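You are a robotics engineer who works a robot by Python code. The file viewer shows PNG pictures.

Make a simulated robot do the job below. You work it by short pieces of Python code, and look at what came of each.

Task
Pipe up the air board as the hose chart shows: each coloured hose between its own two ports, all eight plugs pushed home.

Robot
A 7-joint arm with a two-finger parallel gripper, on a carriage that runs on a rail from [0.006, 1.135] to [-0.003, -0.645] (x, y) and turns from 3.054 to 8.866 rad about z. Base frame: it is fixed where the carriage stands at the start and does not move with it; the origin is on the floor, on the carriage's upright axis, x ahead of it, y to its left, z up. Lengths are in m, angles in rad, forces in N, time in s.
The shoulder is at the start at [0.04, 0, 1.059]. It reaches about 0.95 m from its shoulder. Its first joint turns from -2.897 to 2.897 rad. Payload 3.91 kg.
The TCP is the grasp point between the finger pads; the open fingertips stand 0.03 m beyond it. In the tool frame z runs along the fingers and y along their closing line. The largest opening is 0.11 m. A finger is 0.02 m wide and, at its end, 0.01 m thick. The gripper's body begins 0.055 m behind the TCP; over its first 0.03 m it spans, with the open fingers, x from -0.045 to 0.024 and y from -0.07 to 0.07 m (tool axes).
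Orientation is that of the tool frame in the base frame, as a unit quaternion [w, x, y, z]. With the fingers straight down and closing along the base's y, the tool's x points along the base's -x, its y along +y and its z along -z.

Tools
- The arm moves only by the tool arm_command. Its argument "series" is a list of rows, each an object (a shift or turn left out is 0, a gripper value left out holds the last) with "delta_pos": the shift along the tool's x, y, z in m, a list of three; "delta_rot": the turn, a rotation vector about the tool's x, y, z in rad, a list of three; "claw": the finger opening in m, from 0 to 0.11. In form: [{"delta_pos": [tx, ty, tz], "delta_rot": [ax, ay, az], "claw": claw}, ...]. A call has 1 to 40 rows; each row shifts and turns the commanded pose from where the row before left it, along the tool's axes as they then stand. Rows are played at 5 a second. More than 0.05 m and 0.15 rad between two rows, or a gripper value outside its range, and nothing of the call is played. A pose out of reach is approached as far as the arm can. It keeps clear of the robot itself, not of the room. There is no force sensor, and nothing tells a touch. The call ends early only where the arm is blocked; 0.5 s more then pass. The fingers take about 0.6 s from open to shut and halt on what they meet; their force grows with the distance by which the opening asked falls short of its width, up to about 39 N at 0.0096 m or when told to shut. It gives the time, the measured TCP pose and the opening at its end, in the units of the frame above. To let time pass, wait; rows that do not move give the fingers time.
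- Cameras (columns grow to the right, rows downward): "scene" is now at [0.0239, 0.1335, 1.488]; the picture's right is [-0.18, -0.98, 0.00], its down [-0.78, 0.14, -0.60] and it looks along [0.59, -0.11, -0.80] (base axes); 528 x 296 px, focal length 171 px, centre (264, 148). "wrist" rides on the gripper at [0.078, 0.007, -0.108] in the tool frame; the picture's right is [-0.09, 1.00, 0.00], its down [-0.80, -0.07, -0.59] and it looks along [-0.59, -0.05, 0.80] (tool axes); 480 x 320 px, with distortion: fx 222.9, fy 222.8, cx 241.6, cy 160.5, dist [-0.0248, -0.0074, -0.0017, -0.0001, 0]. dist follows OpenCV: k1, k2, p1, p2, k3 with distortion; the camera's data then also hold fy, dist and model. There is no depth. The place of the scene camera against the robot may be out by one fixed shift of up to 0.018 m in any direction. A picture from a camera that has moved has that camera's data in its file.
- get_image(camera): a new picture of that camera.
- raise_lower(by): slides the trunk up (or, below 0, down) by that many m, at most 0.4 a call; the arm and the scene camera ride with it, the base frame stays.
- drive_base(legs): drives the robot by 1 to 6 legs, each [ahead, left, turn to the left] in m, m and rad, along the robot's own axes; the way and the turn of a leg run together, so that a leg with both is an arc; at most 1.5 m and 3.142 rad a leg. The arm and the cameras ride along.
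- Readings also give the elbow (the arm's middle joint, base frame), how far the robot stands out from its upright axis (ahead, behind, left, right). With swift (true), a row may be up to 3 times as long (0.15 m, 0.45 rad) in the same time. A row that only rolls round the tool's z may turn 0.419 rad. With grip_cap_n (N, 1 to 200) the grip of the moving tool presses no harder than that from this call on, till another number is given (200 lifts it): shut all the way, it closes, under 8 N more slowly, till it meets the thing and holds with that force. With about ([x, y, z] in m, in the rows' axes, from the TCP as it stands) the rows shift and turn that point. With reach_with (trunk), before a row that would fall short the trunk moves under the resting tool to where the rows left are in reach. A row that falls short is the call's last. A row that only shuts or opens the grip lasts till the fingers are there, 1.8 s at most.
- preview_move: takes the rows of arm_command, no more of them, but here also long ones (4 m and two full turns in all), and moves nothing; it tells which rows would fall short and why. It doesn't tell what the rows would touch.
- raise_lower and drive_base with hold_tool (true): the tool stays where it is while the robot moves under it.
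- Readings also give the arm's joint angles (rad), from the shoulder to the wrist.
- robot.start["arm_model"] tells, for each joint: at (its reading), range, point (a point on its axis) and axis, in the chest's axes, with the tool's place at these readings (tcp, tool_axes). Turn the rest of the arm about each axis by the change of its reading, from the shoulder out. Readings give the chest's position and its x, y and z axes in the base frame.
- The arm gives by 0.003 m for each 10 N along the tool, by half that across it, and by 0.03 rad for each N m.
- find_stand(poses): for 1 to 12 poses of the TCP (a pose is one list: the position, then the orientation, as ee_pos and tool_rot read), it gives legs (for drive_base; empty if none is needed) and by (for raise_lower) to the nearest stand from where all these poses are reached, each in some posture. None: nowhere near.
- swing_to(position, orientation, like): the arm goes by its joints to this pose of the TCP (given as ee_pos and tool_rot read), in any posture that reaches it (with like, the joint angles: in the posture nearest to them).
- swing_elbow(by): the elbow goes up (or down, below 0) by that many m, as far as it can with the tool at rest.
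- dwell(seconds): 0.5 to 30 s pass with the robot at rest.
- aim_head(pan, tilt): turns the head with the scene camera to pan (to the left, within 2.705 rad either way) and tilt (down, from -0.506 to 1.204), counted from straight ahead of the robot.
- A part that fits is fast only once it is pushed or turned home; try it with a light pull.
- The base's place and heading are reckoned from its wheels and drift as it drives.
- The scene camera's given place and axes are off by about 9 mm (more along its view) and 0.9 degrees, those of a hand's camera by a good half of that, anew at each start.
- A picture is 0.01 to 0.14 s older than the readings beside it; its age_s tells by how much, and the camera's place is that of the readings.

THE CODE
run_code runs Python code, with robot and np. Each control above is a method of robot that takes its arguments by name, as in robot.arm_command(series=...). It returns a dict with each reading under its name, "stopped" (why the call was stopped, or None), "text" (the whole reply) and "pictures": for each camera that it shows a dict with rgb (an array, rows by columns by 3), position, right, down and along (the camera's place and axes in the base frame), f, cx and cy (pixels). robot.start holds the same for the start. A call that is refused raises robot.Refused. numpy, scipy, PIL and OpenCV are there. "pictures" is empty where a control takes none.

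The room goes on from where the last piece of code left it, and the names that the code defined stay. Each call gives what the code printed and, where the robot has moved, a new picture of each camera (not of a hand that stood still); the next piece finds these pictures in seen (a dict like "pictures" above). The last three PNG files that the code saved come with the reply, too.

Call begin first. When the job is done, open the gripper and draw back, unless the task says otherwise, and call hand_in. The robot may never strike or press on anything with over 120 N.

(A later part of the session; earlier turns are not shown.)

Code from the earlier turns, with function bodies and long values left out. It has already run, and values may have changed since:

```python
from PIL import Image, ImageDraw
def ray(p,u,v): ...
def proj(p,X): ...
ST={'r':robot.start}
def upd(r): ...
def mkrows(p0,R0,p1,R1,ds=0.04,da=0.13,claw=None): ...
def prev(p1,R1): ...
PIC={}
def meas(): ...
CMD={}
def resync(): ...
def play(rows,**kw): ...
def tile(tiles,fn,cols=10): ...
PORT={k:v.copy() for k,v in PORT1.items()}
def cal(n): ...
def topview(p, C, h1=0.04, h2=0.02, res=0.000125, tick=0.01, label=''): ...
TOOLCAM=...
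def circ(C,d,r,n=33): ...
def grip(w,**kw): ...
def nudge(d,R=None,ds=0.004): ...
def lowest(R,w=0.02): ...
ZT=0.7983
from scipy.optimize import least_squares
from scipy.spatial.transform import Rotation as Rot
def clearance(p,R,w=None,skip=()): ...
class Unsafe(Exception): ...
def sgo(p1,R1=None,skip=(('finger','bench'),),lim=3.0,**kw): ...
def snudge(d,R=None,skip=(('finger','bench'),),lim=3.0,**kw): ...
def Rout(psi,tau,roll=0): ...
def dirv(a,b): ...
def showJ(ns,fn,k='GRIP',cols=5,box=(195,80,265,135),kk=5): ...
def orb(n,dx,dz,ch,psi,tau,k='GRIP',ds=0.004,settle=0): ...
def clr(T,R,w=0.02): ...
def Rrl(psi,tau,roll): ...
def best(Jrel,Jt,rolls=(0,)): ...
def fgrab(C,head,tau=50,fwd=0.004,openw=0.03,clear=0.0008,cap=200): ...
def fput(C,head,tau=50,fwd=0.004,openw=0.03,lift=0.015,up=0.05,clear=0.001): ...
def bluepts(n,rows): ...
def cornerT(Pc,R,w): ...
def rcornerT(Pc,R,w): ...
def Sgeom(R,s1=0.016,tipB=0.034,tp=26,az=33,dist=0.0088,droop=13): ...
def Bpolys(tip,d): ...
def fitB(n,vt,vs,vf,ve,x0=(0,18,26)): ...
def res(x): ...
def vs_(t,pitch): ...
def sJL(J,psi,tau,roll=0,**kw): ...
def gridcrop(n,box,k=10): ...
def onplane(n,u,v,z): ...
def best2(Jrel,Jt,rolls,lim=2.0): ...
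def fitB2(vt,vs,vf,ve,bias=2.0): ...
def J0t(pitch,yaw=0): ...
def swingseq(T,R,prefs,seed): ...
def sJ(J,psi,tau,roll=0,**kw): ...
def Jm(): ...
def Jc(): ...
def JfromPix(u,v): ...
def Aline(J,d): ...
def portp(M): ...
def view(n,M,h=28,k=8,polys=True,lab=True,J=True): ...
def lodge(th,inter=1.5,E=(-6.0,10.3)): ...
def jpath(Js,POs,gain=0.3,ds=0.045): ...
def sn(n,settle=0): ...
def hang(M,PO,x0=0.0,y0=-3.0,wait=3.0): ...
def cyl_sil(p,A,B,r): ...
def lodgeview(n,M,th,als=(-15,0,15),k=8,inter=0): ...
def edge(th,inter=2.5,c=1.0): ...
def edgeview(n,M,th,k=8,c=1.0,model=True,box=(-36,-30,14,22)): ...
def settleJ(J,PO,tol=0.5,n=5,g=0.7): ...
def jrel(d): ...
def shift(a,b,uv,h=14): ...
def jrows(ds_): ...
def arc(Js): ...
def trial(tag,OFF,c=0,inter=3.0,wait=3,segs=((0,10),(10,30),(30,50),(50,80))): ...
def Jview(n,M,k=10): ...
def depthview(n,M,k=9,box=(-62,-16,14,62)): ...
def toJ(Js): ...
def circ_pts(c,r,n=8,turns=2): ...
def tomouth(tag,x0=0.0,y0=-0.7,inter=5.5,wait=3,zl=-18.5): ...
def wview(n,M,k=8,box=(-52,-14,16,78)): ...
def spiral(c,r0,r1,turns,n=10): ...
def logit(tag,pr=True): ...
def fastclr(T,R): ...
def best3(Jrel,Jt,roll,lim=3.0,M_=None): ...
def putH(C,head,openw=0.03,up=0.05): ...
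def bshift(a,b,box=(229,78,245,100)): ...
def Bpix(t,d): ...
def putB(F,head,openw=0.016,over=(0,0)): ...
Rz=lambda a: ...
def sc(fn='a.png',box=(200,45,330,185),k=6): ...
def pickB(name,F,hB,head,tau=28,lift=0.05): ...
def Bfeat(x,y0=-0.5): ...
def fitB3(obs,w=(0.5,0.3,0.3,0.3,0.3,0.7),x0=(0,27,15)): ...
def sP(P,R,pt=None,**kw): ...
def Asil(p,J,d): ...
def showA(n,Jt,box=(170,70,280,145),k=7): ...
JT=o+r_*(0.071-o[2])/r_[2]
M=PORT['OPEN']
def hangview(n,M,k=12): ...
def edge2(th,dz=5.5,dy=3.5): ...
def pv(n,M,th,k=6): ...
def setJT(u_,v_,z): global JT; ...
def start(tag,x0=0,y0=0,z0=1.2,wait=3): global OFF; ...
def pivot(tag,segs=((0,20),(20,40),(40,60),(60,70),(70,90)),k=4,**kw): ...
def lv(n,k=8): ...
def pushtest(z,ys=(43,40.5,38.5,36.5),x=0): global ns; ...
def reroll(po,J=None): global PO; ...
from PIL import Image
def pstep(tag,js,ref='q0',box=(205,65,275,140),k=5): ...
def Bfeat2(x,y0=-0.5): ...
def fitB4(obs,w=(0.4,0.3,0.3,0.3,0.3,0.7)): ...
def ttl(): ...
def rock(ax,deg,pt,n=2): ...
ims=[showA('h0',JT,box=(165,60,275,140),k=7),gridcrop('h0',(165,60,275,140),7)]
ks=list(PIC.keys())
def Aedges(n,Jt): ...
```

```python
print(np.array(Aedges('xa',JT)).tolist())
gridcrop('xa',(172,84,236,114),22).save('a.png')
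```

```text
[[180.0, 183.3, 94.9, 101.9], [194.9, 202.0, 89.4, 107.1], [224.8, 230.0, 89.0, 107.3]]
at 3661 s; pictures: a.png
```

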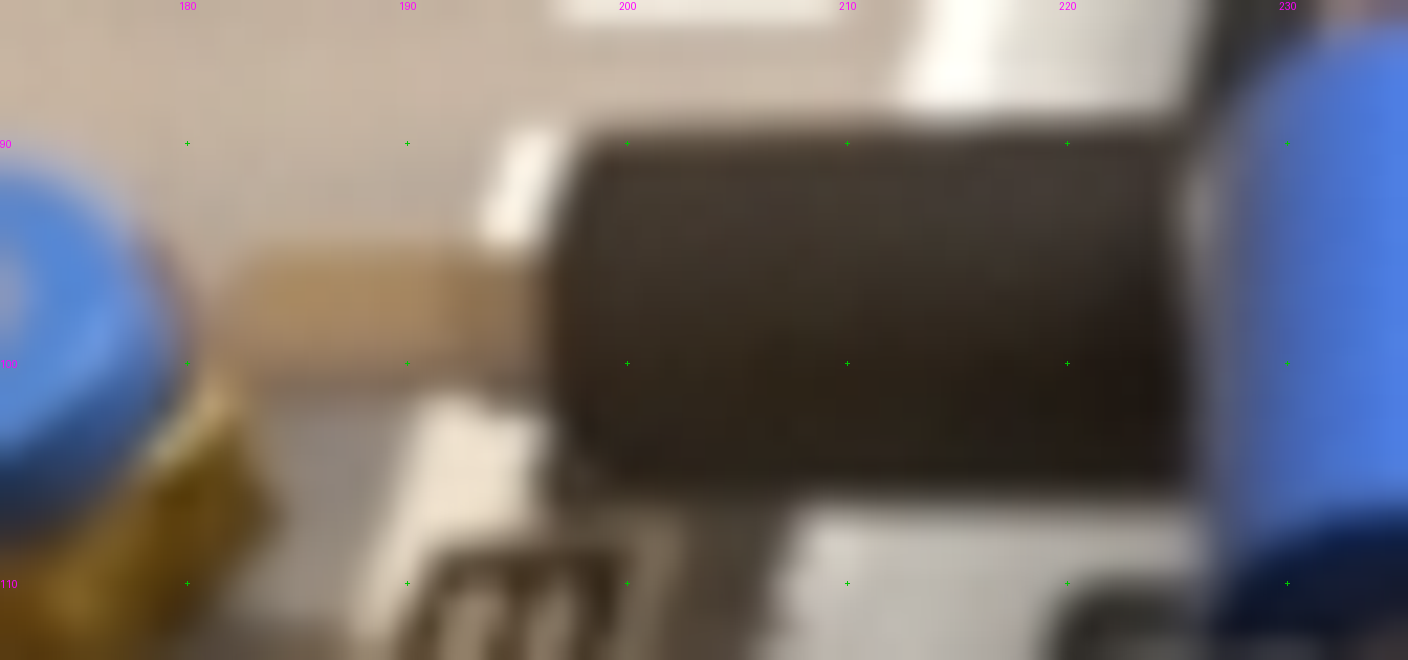

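```python
print(setJT(231.3,94.2,70))
reroll((40,45,-90),J=(0,85,30)); toJ([(0,85,10)]); upd(robot.dwell(seconds=4)); sn('c0')
toJ([(0,85,3)]); upd(robot.dwell(seconds=1)); sn('c1'); toJ([(0,85,-1)]); sn('c2'); toJ([(0,85,-5)]); sn('c3')
tile([gridcrop(n,(180,55,255,115),9) for n in ('c0','c1','c2','c3')],'a.png',2)
for n in ('c0','c1','c2','c3'):
    p=cal(n); print(n,((p['t']+p['Rt']@JT-M)*1000).round(1))
```

```text
[ 9.5 -5.2 70. ]
c0 [ 1.4 83.6  9.4]
c1 [ 1.  82.5  4. ]
c2 [ 0.9 85.5 -0.7]
c3 [ 1.4 84.  -4.9]
at 3675 s; pictures: scene, wrist, a.png
```

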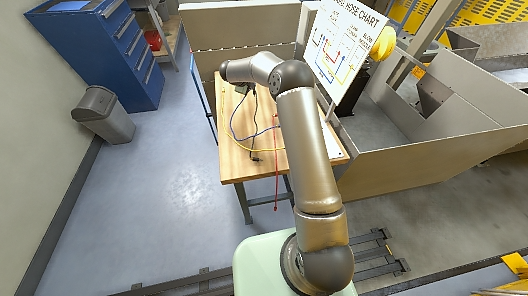

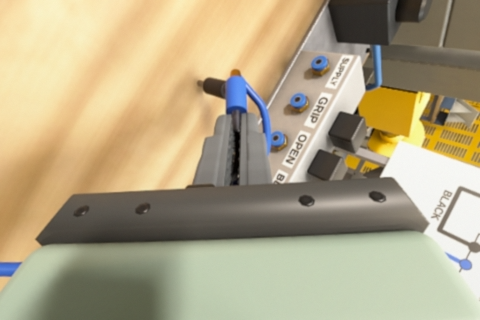

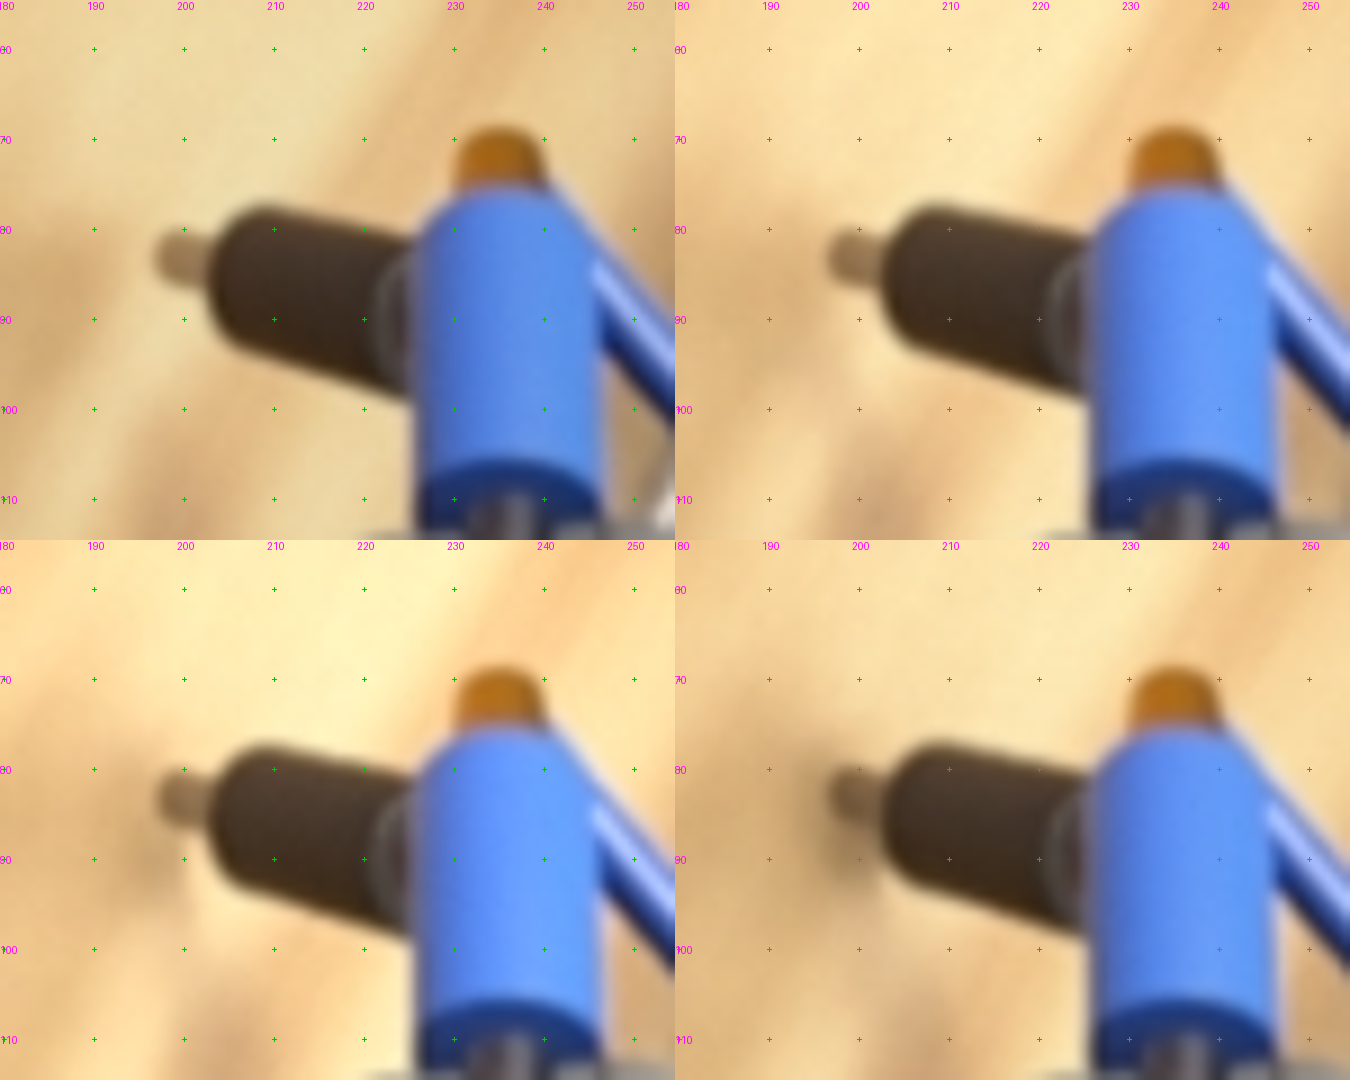

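```python
toJ([(0,85,-7)]); sn('c4'); toJ([(0,85,-9)]); sn('c5'); toJ([(0,85,-11)]); sn('c6'); toJ([(0,85,-13)]); sn('c7')
tile([gridcrop(n,(185,65,245,110),11) for n in ('c4','c5','c6','c7')],'a.png',2)
for n in ('c3','c4','c5','c6','c7'):
    p=cal(n); print(n,((p['t']+p['Rt']@JT-M)*1000).round(1))
```

```text
c3 [ 1.4 84.  -4.9]
c4 [ 1.6 86.  -6.6]
c5 [ 1.3 84.8 -9.4]
c6 [  1.8  84.8 -10.5]
c7 [  0.7  86.  -12. ]
at 3678 s; pictures: scene, wrist, a.png
```

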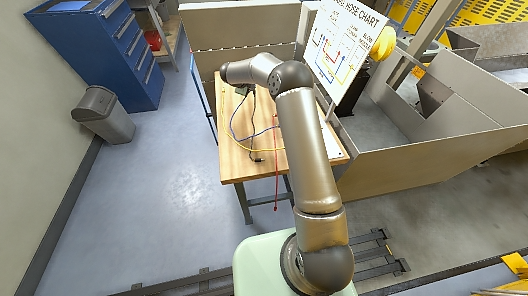

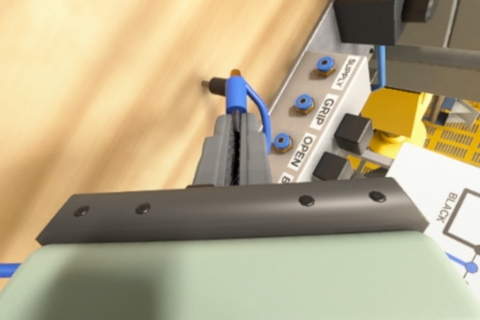

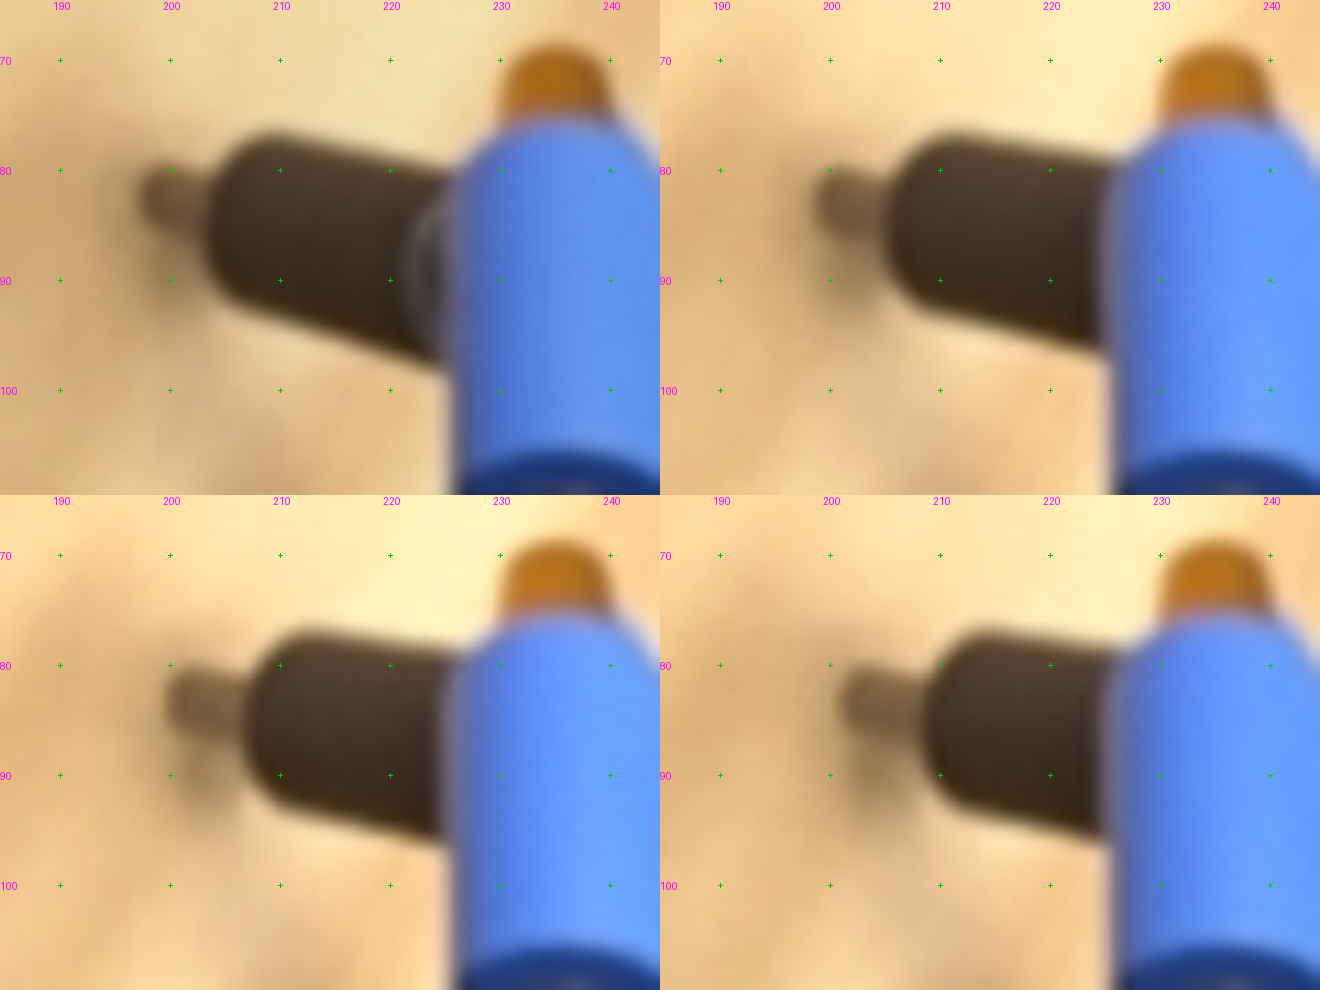

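```python
toJ([(0,85,10)])
p=cal('c3')
def feat(x,p):
    J=p['t']+p['Rt']@(x[:3]/1000); d=np.array([x[3],x[4],-1.]); d/=np.linalg.norm(d); f=[]
    for s,r_ in((0.0505,0.003),(0.0345,0.00735),(0.0085,0.00735)):
        uv=proj(p,circ(J+s*d,d,r_)); f+=[uv[:,0].min(),(uv[:,1].min()+uv[:,1].max())/2]
    return np.array(f+[((J+0.0505*d)[2]-ZT)*1000,x[3],x[4]])
obs=np.array([196.8,82.9,202.4,85.3,221.0,90.3,1.3,0,0]); w=np.array([.4,.3,.3,.3,.4,.5,.5,.05,.05])
r=least_squares(lambda x:(feat(x,p)-obs)/w,[9,-3,68,0,0]); print(r.x.round(2),r.fun.round(1),np.sqrt(np.diag(np.linalg.inv(r.jac.T@r.jac))).round(2))
w2=w.copy(); w2[6]=100
r=least_squares(lambda x:(feat(x,p)-obs)/w2,[9,-3,68,0,0]); print(r.x.round(2),r.fun.round(1),np.sqrt(np.diag(np.linalg.inv(r.jac.T@r.jac))).round(2))
```

```text
[12.2  -1.95 66.5   0.   -0.02] [-0.4 -0.2  0.4  0.2 -0.1 -0.1  0.   0.  -0.5] [0.49 0.3  0.68 0.01 0.01]
[12.37 -1.88 66.01  0.   -0.03] [-0.4 -0.2  0.4  0.2 -0.1 -0.1  0.   0.  -0.5] [ 4.12  1.68 12.06  0.02  0.03]
at 3679 s; pictures: scene, wrist
```

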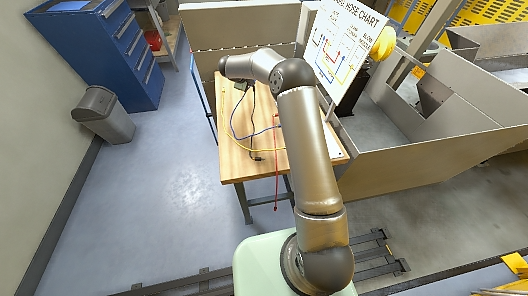

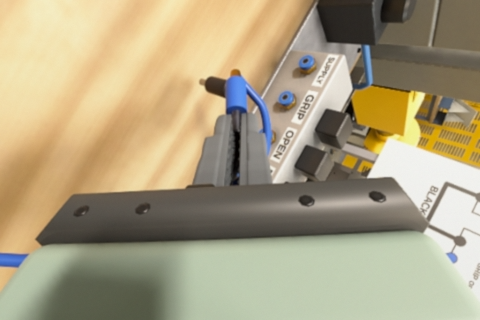

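```python
def po_of(R):
    z=R[:,2]; psi=np.degrees(np.arctan2(-z[1],z[0])); tau=np.degrees(np.arcsin(-z[2])); R0=Rout(psi,tau,0); roll=np.degrees(Rot.from_matrix(R0.T@R).as_rotvec()[2]); return np.round([psi,tau,roll],1)
ns_=['baa','bab','bac','bb','bc','t','bd','pb','bsd','s0','s1','s2','s3','s4','s5','s6']
ims=[]
for n in ns_:
    if n in PIC:
        p=cal(n); print(n,p['t'].round(4),po_of(p['Rt']))
        im=Image.fromarray(PIC[n]['rgb']).crop((150,30,330,190)).resize((360,320)); ImageDraw.Draw(im).text((2,2),n,fill=(255,0,0)); ims.append(im)
tile(ims,'a.png',4)
```

```text
baa [ 0.8769 -0.0549  0.8291] [ 7.6 50.  -0.3]
bab [ 0.8764 -0.0553  0.8287] [ 7.5 50.1 -0.1]
bac [ 0.8761 -0.0547  0.8875] [ 7.6 50.1 -0.3]
bb [ 0.9006 -0.075   0.8619] [44.3 22.5 69.5]
bc [ 0.9007 -0.0783  0.8597] [44.3 22.5 69.4]
t [ 0.9016 -0.0779  0.8601] [44.3 22.5 69.8]
bd [ 0.9    -0.0905  0.8603] [44.2 22.6 69.4]
pb [0.8951 0.0148 0.8233] [-24.9  29.9   0.2]
bsd [ 0.911  -0.0231  0.8632] [ 4.7 28.  -0.1]
s0 [ 0.7595 -0.0674  0.8667] [  26.8   12.2 -105.1]
s1 [ 0.7601 -0.0672  0.8671] [  26.7   12.2 -105.1]
s2 [ 0.7607 -0.0693  0.868 ] [  26.7   12.2 -105. ]
s3 [ 0.9114 -0.0236  0.8221] [ 4.4 28.8 -0. ]
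s4 [ 0.9119 -0.0233  0.823 ] [ 4.4 29.1  0. ]
s5 [ 0.9113 -0.0207  0.8424] [ 4.2 29.2  0.1]
s6 [ 0.9118 -0.0232  0.8968] [ 4.3 29.2  0.2]
at 3679 s; pictures: a.png
```

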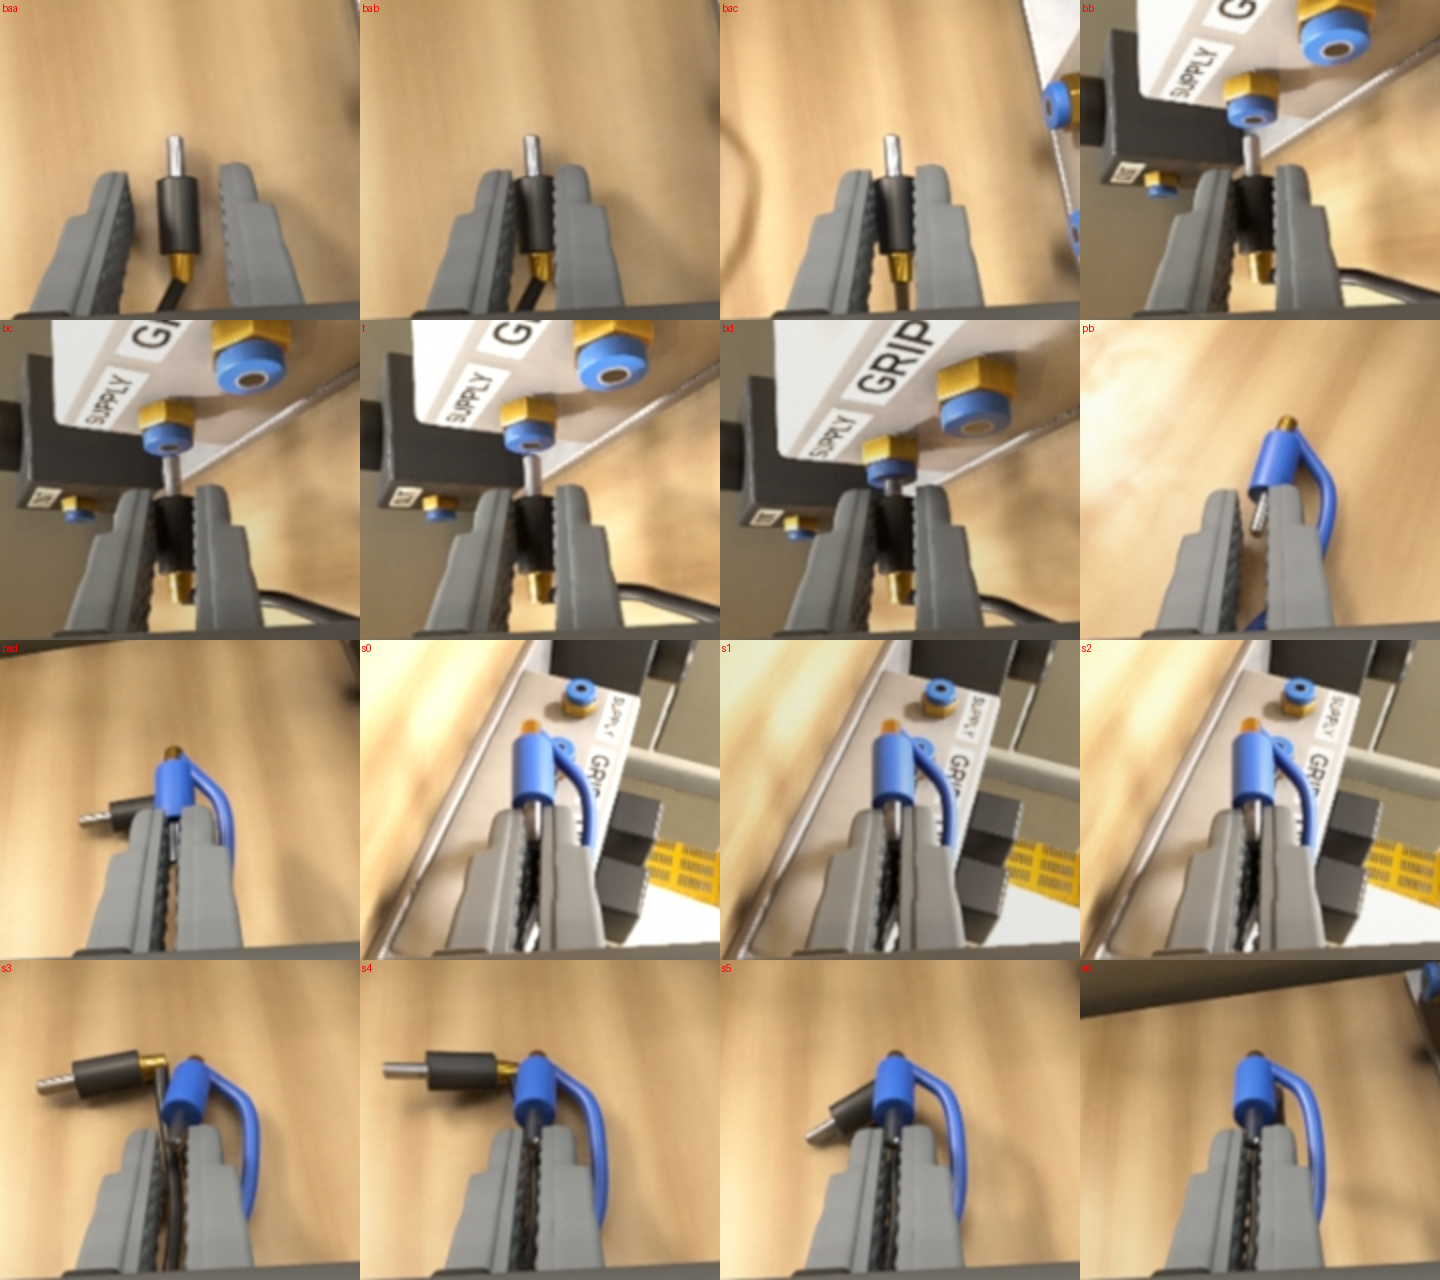

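```python
JT=np.array([0.0122,-0.002,0.0665])
BE=np.array([0.0285,-0.0005,0.0648])
toJ([(0,70,25)])
reroll((60,40,-45),J=(-20,60,25))
R=Rout(78,38,0); X=np.array([0.795,PORT['OPEN'][1]-0.016+0.003,0.873]); T=X-R@BE; dB=R@dirv(32,0); print(dB,clearance(T,R)[:2],prev(T,R))
sgo(T-dB*0.02,R,ds=0.015,da=0.1); sgo(T-dB*0.005,R,ds=0.005); upd(robot.dwell(seconds=1)); sn('b0'); print(np.round(ST['r']['joint angles'],2))
gridcrop('b0',(190,40,290,140),9).save('a.png')
```

```text
[ 0.2068 -0.9728 -0.1045] [(30.1, 'finger', 'cBLOW'), (36.1, 'finger', 'cOPEN')] every row is in reach
[-0.16  1.18  0.18  0.64  2.06 -1.47  1.8 ]
at 3691 s; pictures: scene, wrist, a.png
```

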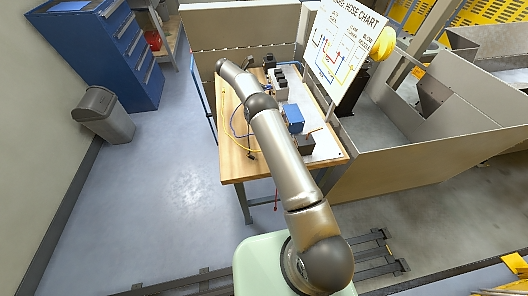

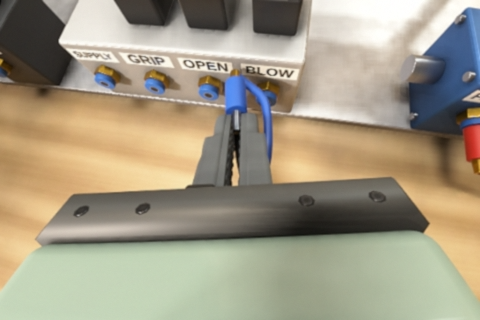

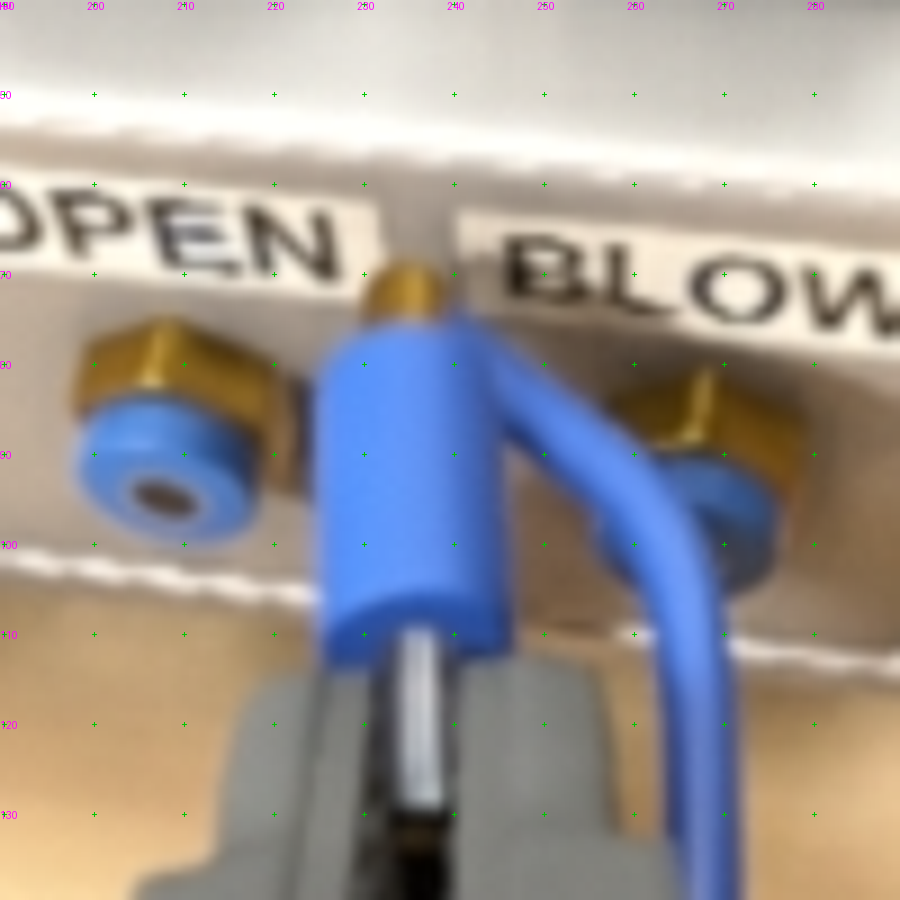

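```python
grip(0.0,grip_cap_n=1); upd(robot.dwell(seconds=1))
def tl(): 
    p,R=meas(); return (R.T@(p+R@BE-CMD['p']-CMD['R']@BE)*1000).round(1)
print(tl()); ims=[]
for i,s in enumerate((5,2.5,2,2)):
    nudge(dB*s/1000); n='b%d'%(i+1); sn(n); print(tl(),ST['r']['grip_width']); ims.append(gridcrop(n,(215,60,265,140),7))
tile(ims,'a.png',4)
```

```text
[ 1.4 -0.5 -1.1]
[ 1.7 -0.2  0.2] 0.0058
[-0.2 -1.2 -1.7] 0.0061
[-1.3 -0.9 -3.6] 0.0057
[-1.6 -1.3 -4.8] 0.0057
at 3701 s; pictures: scene, wrist, a.png
```

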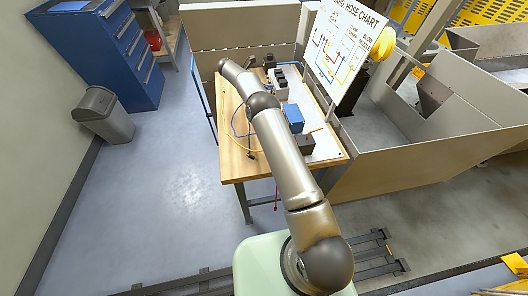

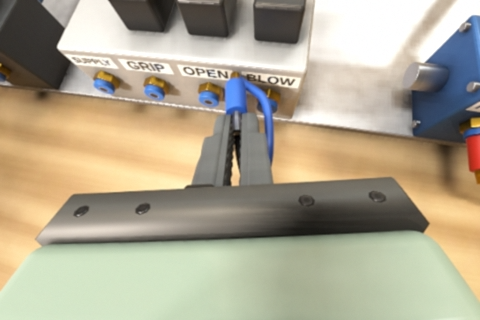

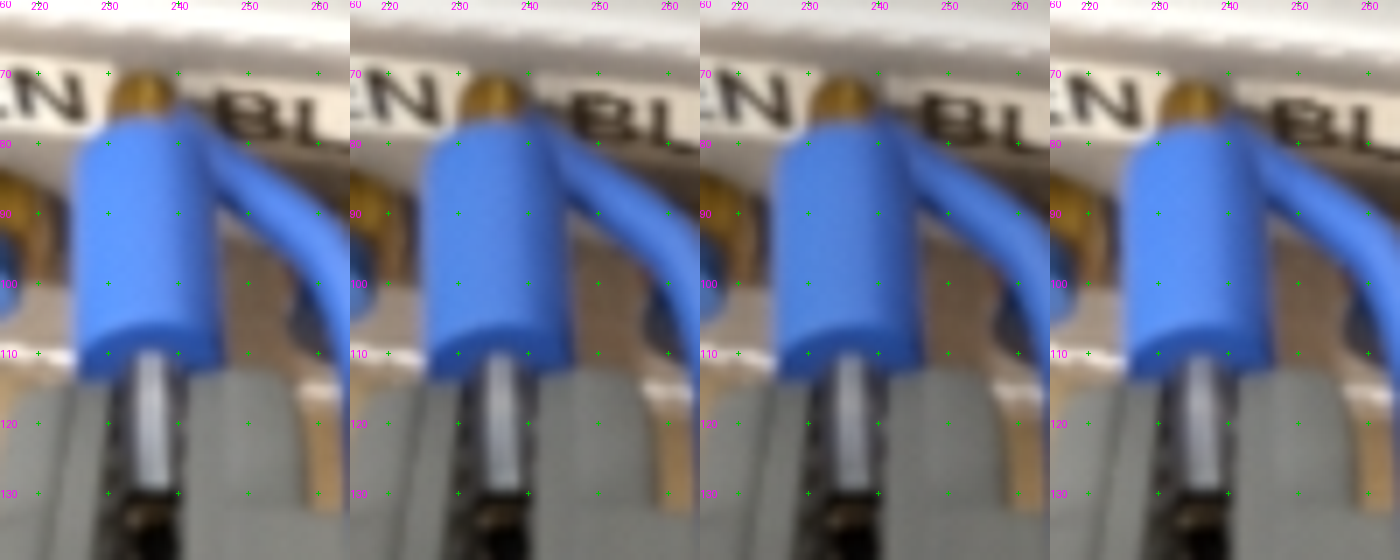

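```python
up=CMD['R']@np.array([np.cos(np.radians(30)),0,-np.sin(np.radians(30))]); ims=[]
for i,s in enumerate((3,3,-3,3)):
    nudge(up*s/1000); n='b%d'%(i+5); sn(n); print(tl(),ST['r']['grip_width']); ims.append(gridcrop(n,(215,60,265,140),7))
tile(ims,'a.png',4)
```

```text
[-2.1 -1.6 -5.2] 0.0058
[-1.4 -1.4 -3.9] 0.0058
[-0.5 -1.1 -4.7] 0.0058
[ 0.4 -0.9 -4. ] 0.0059
at 3704 s; pictures: scene, wrist, a.png
```

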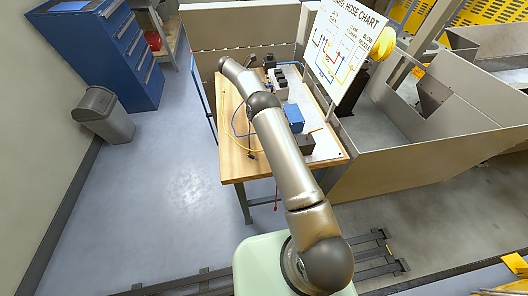

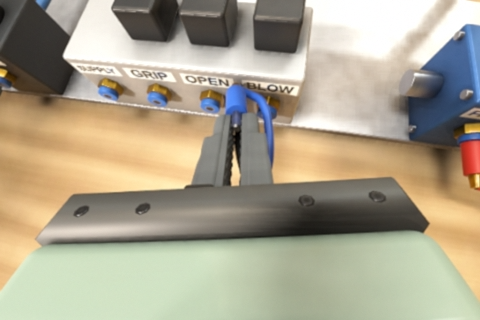

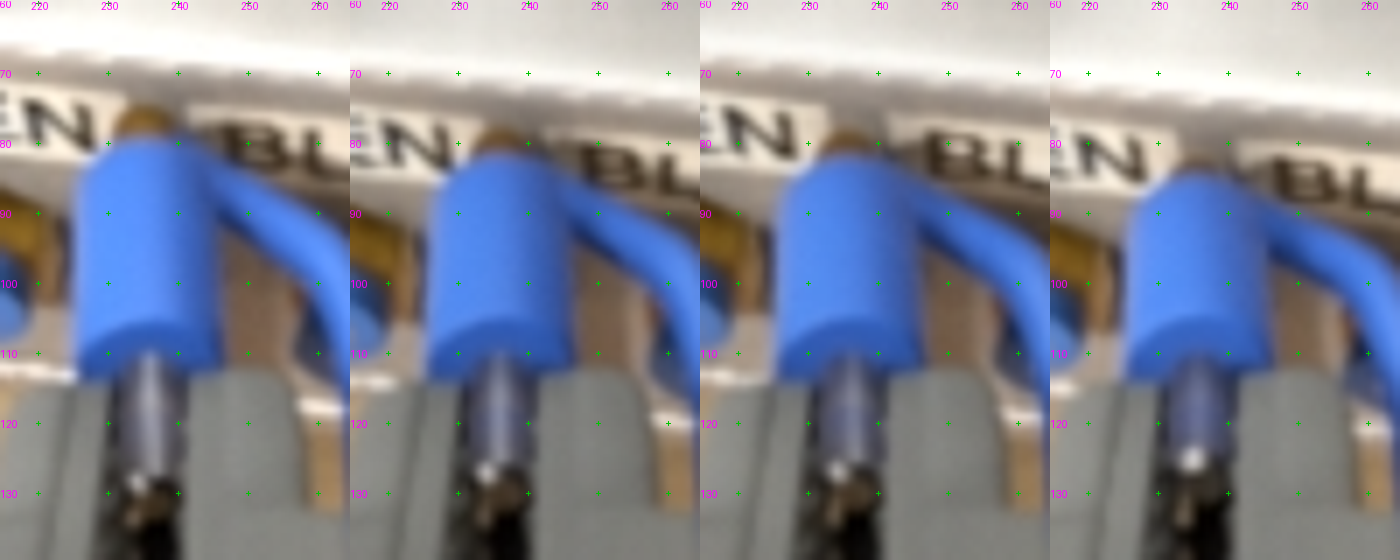

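```python
nudge(-dB*0.006); grip(0.0,grip_cap_n=200); snudge(-dB*0.04+[0,0,0.015],ds=0.012); upd(robot.dwell(seconds=2)); sn('b9'); print(ST['r']['grip_width'])
gridcrop('b9',(210,70,275,140),14).save('a.png')
```

```text
0.0051
at 3710 s; pictures: scene, wrist, a.png
```

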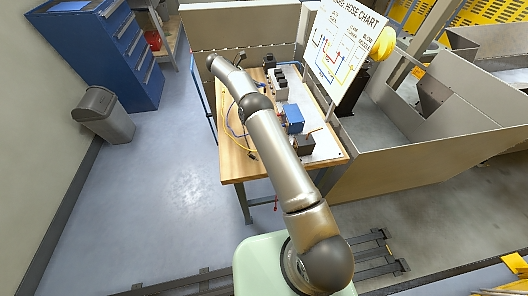

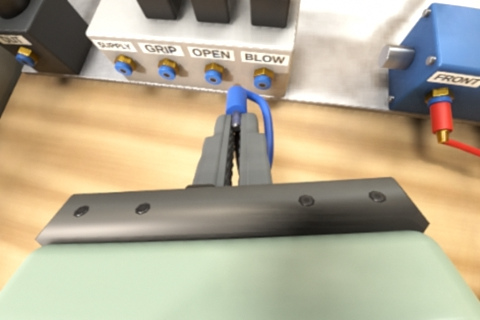

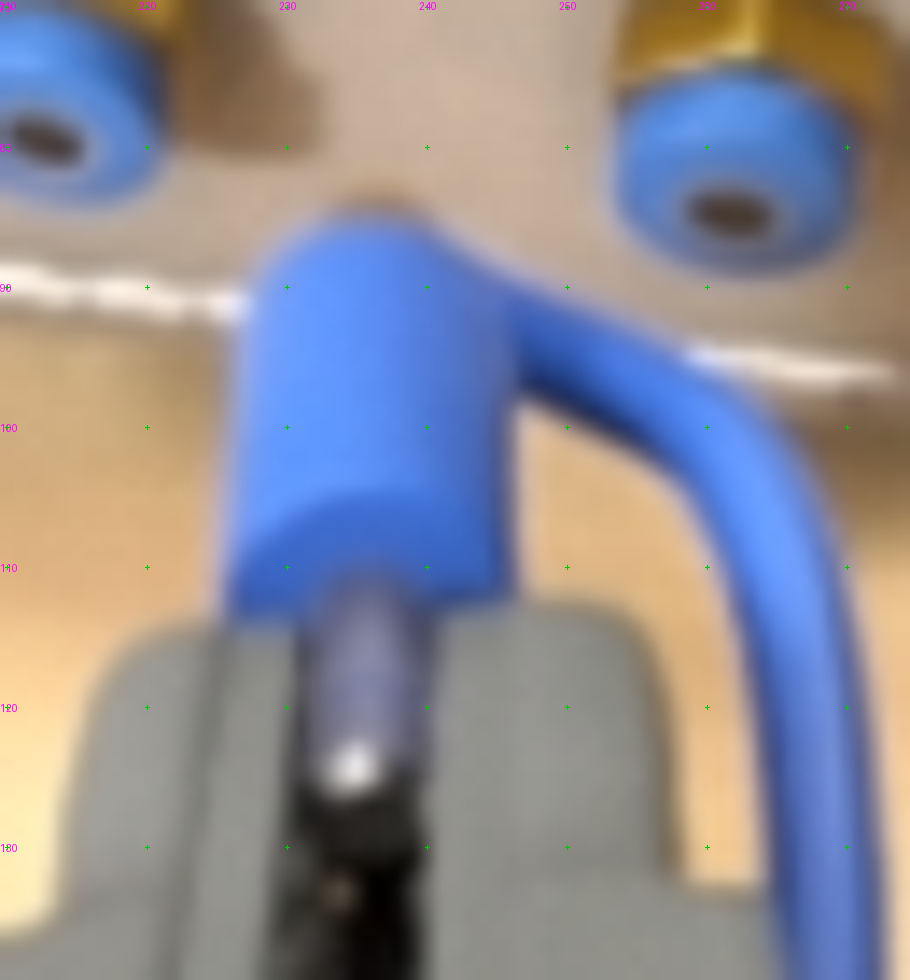

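```python
fitB4((124.3,104.5,84.8,83.0,20.8,113.5))
toJ([(0,85,30)]); reroll((40,45,-90),J=(0,85,30)); toJ([(0,85,5)]); upd(robot.dwell(seconds=4)); sn('c0')
ims=[gridcrop('c0',(185,65,255,115),9)]
for i,z in enumerate((-2,-4,-6,-8,-10)):
    toJ([(0,85,z)]); n='c%d'%(i+1); sn(n); ims.append(gridcrop(n,(185,65,255,115),9)); p=cal(n); print(n,((p['t']+p['Rt']@JT-M)*1000).round(1))
toJ([(0,85,10)]); tile(ims,'a.png',2)
```

```text
tip [ 4.9 19.7] pitch 11.1 res [ 0.1 -0.2  0.5 -0.3  0.1 -0.2] sd [1.  2.  0.6] end [15.  -0.5 71.2] rim+3 [ 2.8 -0.5 62.9]
c1 [-22.2  47.7   1.6]
c2 [-22.5  47.8  -1.1]
c3 [-23.4  48.3  -3.5]
c4 [-22.6  48.3  -4.3]
c5 [-23.6  47.9  -6.2]
at 3730 s; pictures: scene, wrist, a.png
```

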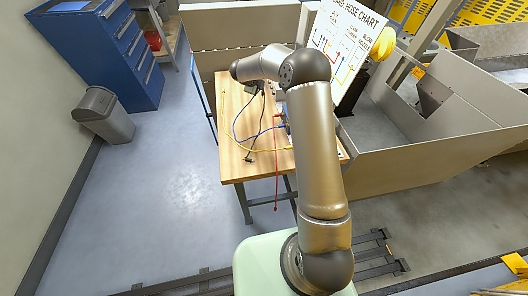

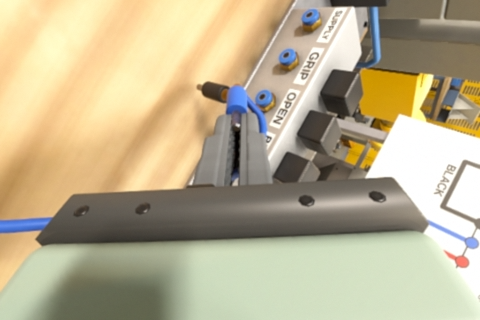

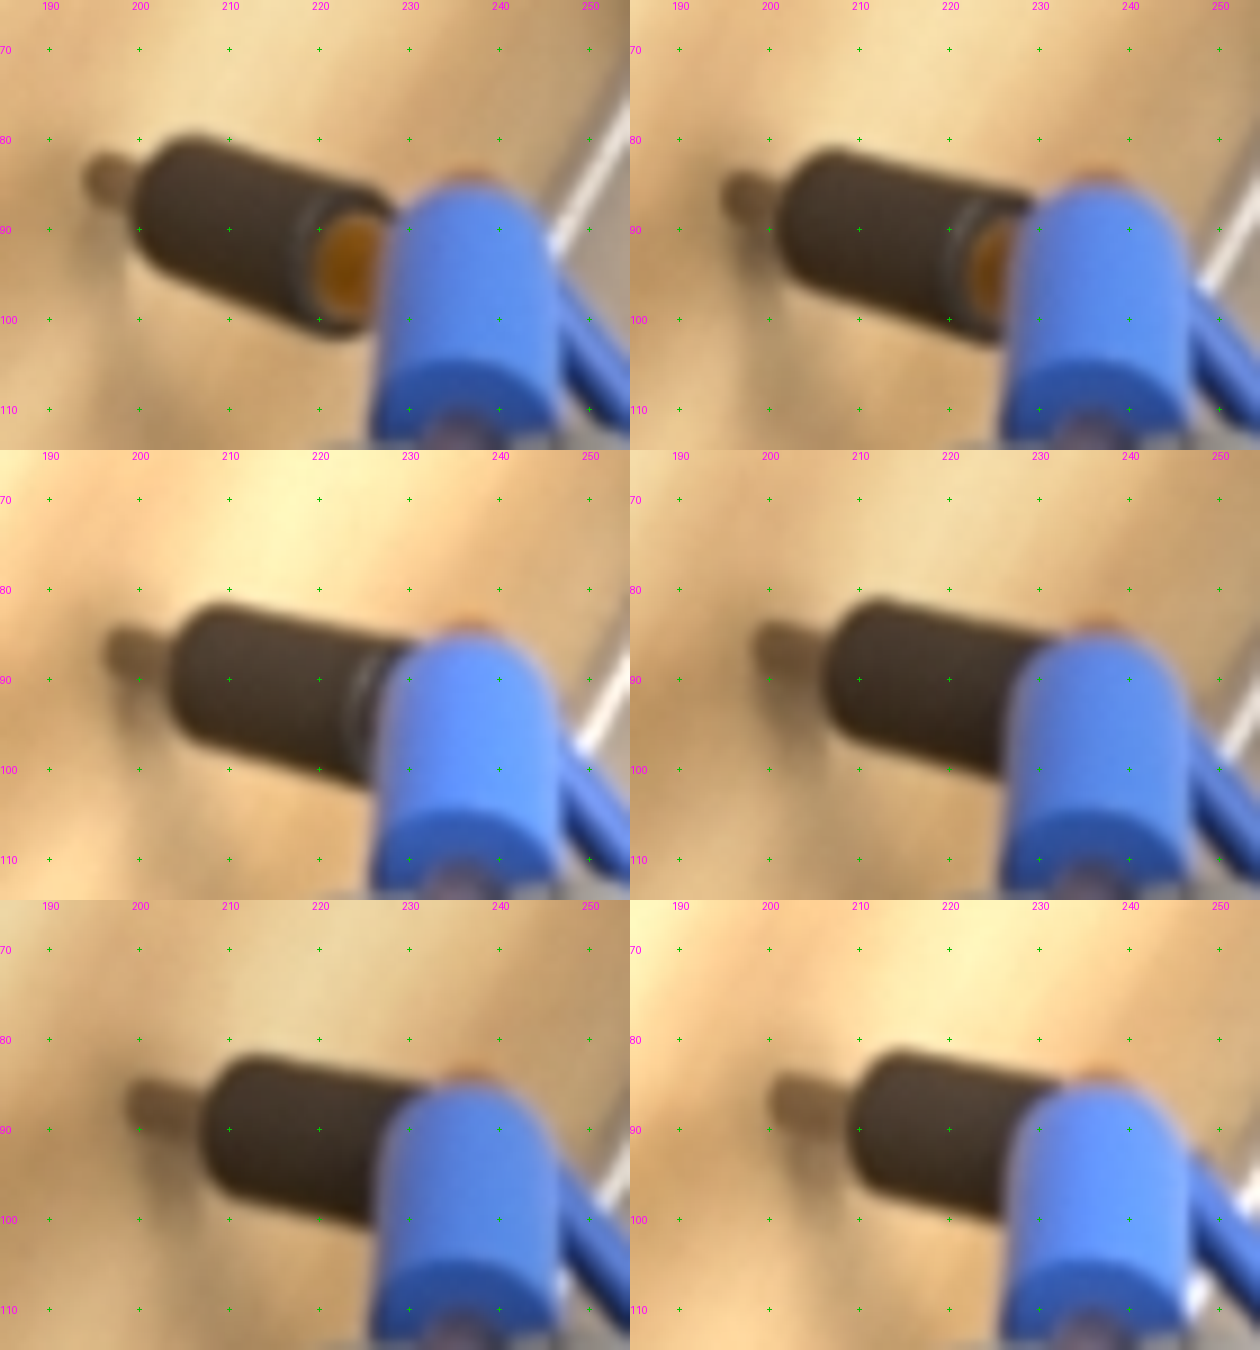

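```python
print(ST['r']['text'][:600]); resync(); print(((Jm()-M)*1000).round(1),po_of(meas()[1]))
def fitJ(n,obs,gap,wd=0.05):
    p=cal(n); w=np.array([.4,.3,.3,.3,.4,.5,.5,wd,wd]); o=np.array(list(obs)+[gap,0,0])
    r=least_squares(lambda x:(feat(x,p)-o)/w,[9,-3,68,0,0]); print(n,r.x.round(2),r.fun.round(1),np.sqrt(np.diag(np.linalg.inv(r.jac.T@r.jac))).round(2))
fitJ('c1',(194.7,86.5,200.7,89.3,219.2,94.6),0,0.1)
fitJ('c2',(196.3,87.2,203.2,89.5,222.8,94.5),0,0.1)
def play(rows,**kw):
    for i in range(0,len(rows),40):
        r=upd(robot.arm_command(series=rows[i:i+40],**kw))
        if r.get('stopped') or 'short' in r['text'].lower() or 'reach' in r['text'].lower():
            print('PLAY:',r['text'][:400]); resync(); return False
    return True
```

```text
time_s: 3729.9
ee_pos: [0.7539, -0.0536, 0.912]
tool_rot: [0.344, 0.837, 0.391, 0.165]
grip_width: 0.005
joint angles: [0.079, 0.777, 0.389, 1.382, 1.878, -0.853, 0.077]
elbow: [0.3326, -0.0705, 1.2079]
joints allow a turn about the tool's z of: [3.316, -2.967]
trunk travel left (down, up): [-0.405, 0.185]
robot x, y, heading: [-0.0004, -0.0594, -0.0]
stands out: [0.784, 0.209, 1.405, 0.796]
chest position: [-0.0008, -0.0597, 0.9616]
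chest axes: [[1.0, -0.0031, -0.0001], [0.0031, 1.0, 0.0], [0.0001, 0.0, 1.0]]
head pan, tilt: [-0.213, 0.946]
[-23.4  47.6  13.6] [ 39.5  45.2 -89.5]
c1 [ 7.83 -4.16 68.63 -0.01  0.  ] [-0.1  0.   0.1 -0.1 -0.   0.   0.  -0.1  0. ] [0.52 0.31 0.68 0.01 0.01]
c2 [ 8.2  -0.98 68.02 -0.04  0.02] [ 0.2 -0.3 -0.1  0.4  0.  -0.2  0.  -0.4  0.2] [0.52 0.29 0.7  0.01 0.01]
at 3730 s; pictures: none, as the robot has not moved
```

```python
JT=np.array([0.0078,-0.002,0.0686]); BE=np.array([0.0164,-0.0005,0.0677])
toJ([(-20,70,30)])
R=Rout(4.4,27,0); TS=np.array([0.9114,-0.0236,0]); TS[2]=ZT+0.0007-lowest(R); print(TS,(TS+R@JT).round(4))
reroll((20,35,-45),J=(60,110,30))
sgo(TS+[0,0.048,0.07],R,ds=0.025,da=0.1); upd(robot.dwell(seconds=3)); sn('e0')
for th in (10,25,40,55,68,78):
    t=np.radians(th); sgo(TS+[0,0.048*(1-np.sin(t)),0.0515*np.cos(t)+0.003*np.sin(t)+0.001],R,ds=0.006)
sn('e1'); print(((meas()[0]-TS)*1000).round(1))
tile([gridcrop(n,(150,40,320,190),4) for n in ('e0','e1')],'a.png',2)
```

```text
[ 0.9114 -0.0236  0.8215] [ 0.976  -0.0266  0.7973]
[-1.3  1.2 13. ]
at 3749 s; pictures: scene, wrist, a.png
```

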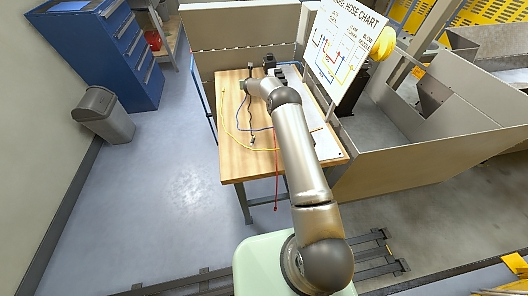

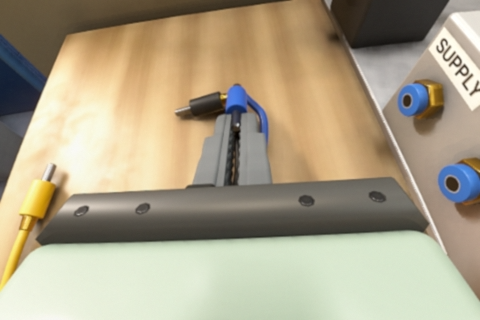

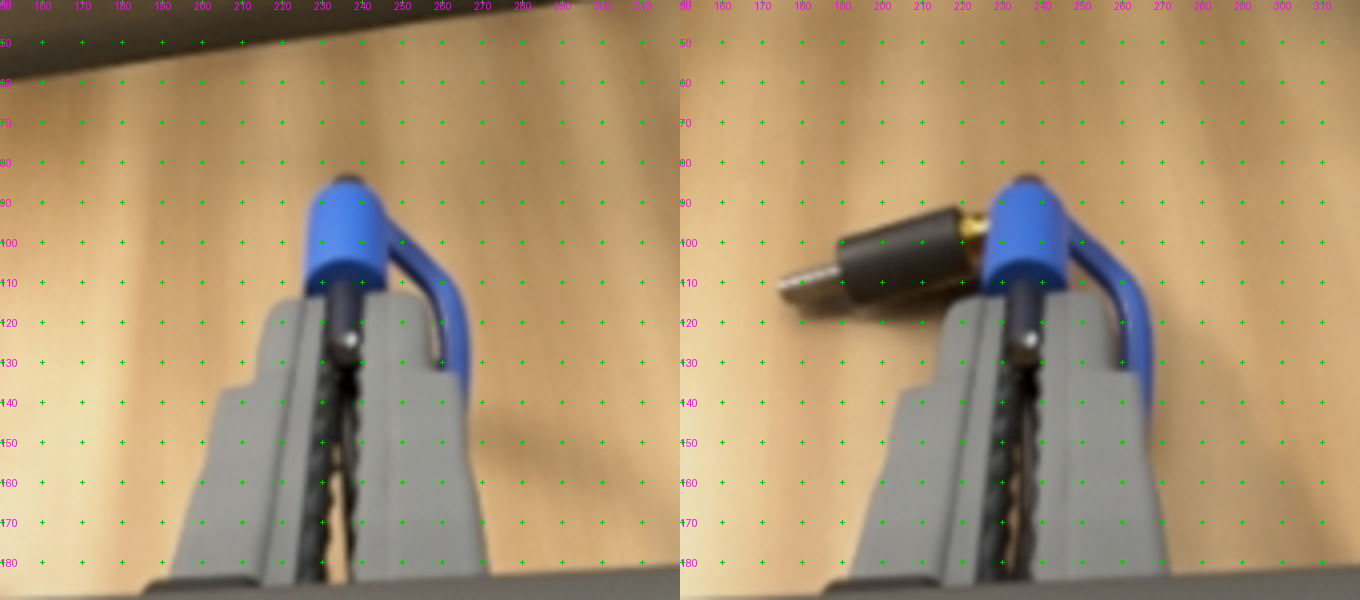

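```python
sgo(TS+[0,0,0.009],R,ds=0.003); sgo(TS+[0,0,0.006],R,ds=0.002); sn('e2'); print(((meas()[0]-TS)*1000).round(1))
t0=ST['r']['time_s']; grip(0.0067); print(ST['r']['time_s']-t0,ST['r']['grip_width']); sn('e3')
tile([gridcrop(n,(165,60,285,170),6) for n in ('e2','e3')],'a.png',2)
```

```text
[-0.4  0.2  7.2]
0.7000000000002728 0.0067
at 3755 s; pictures: scene, wrist, a.png
```

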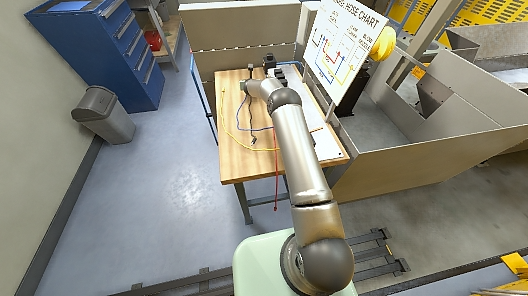

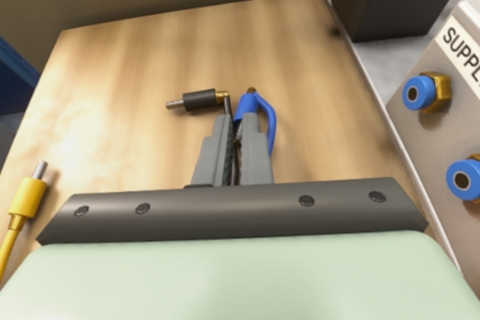

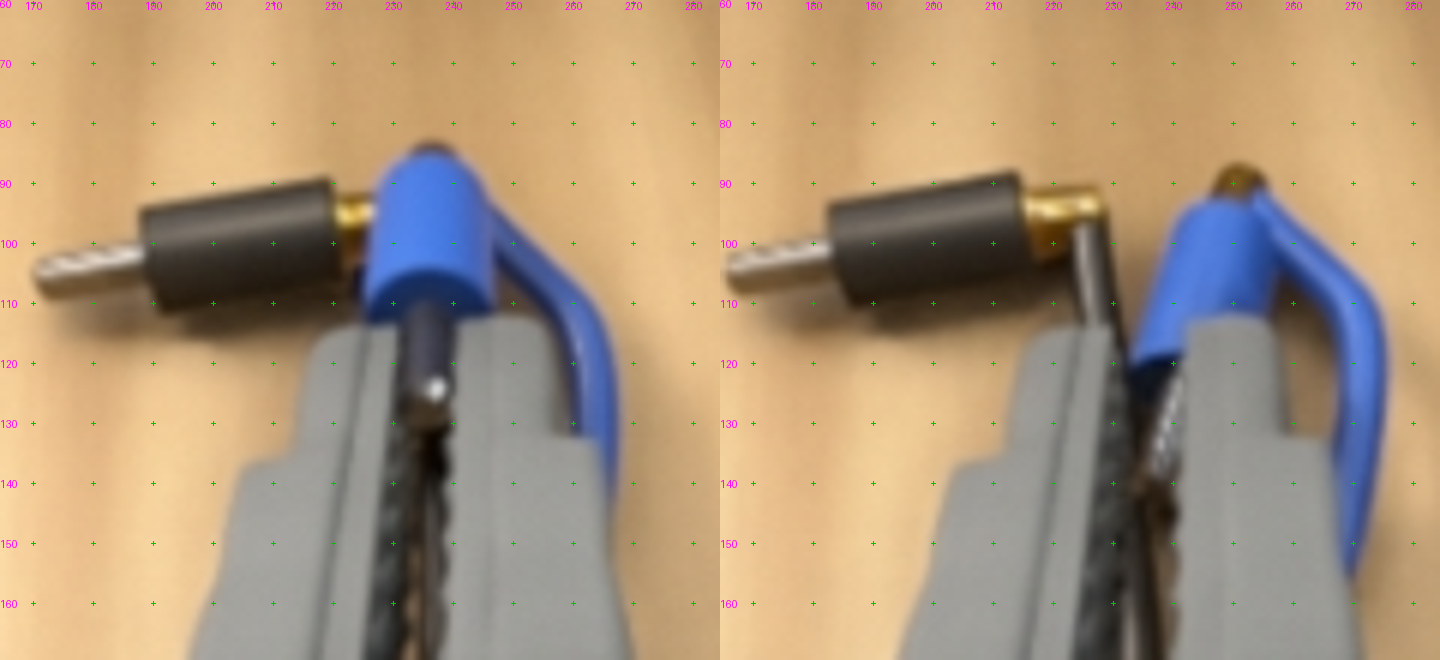

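```python
grip(0.03); sn('e4'); p=cal('e4')
tile([topview(p,np.array([0.955,-0.027,ZT+0.0055]),h1=0.05,h2=0.03,res=0.0001,label='z=5.5')],'a.png',1)
gridcrop('e4',(165,70,295,190),8).save('b.png'); print(p['t'],po_of(p['Rt']))
```

```text
[ 0.9109 -0.0236  0.8276] [ 4.4 27.  -0.1]
at 3755 s; pictures: scene, wrist, a.png, b.png
```

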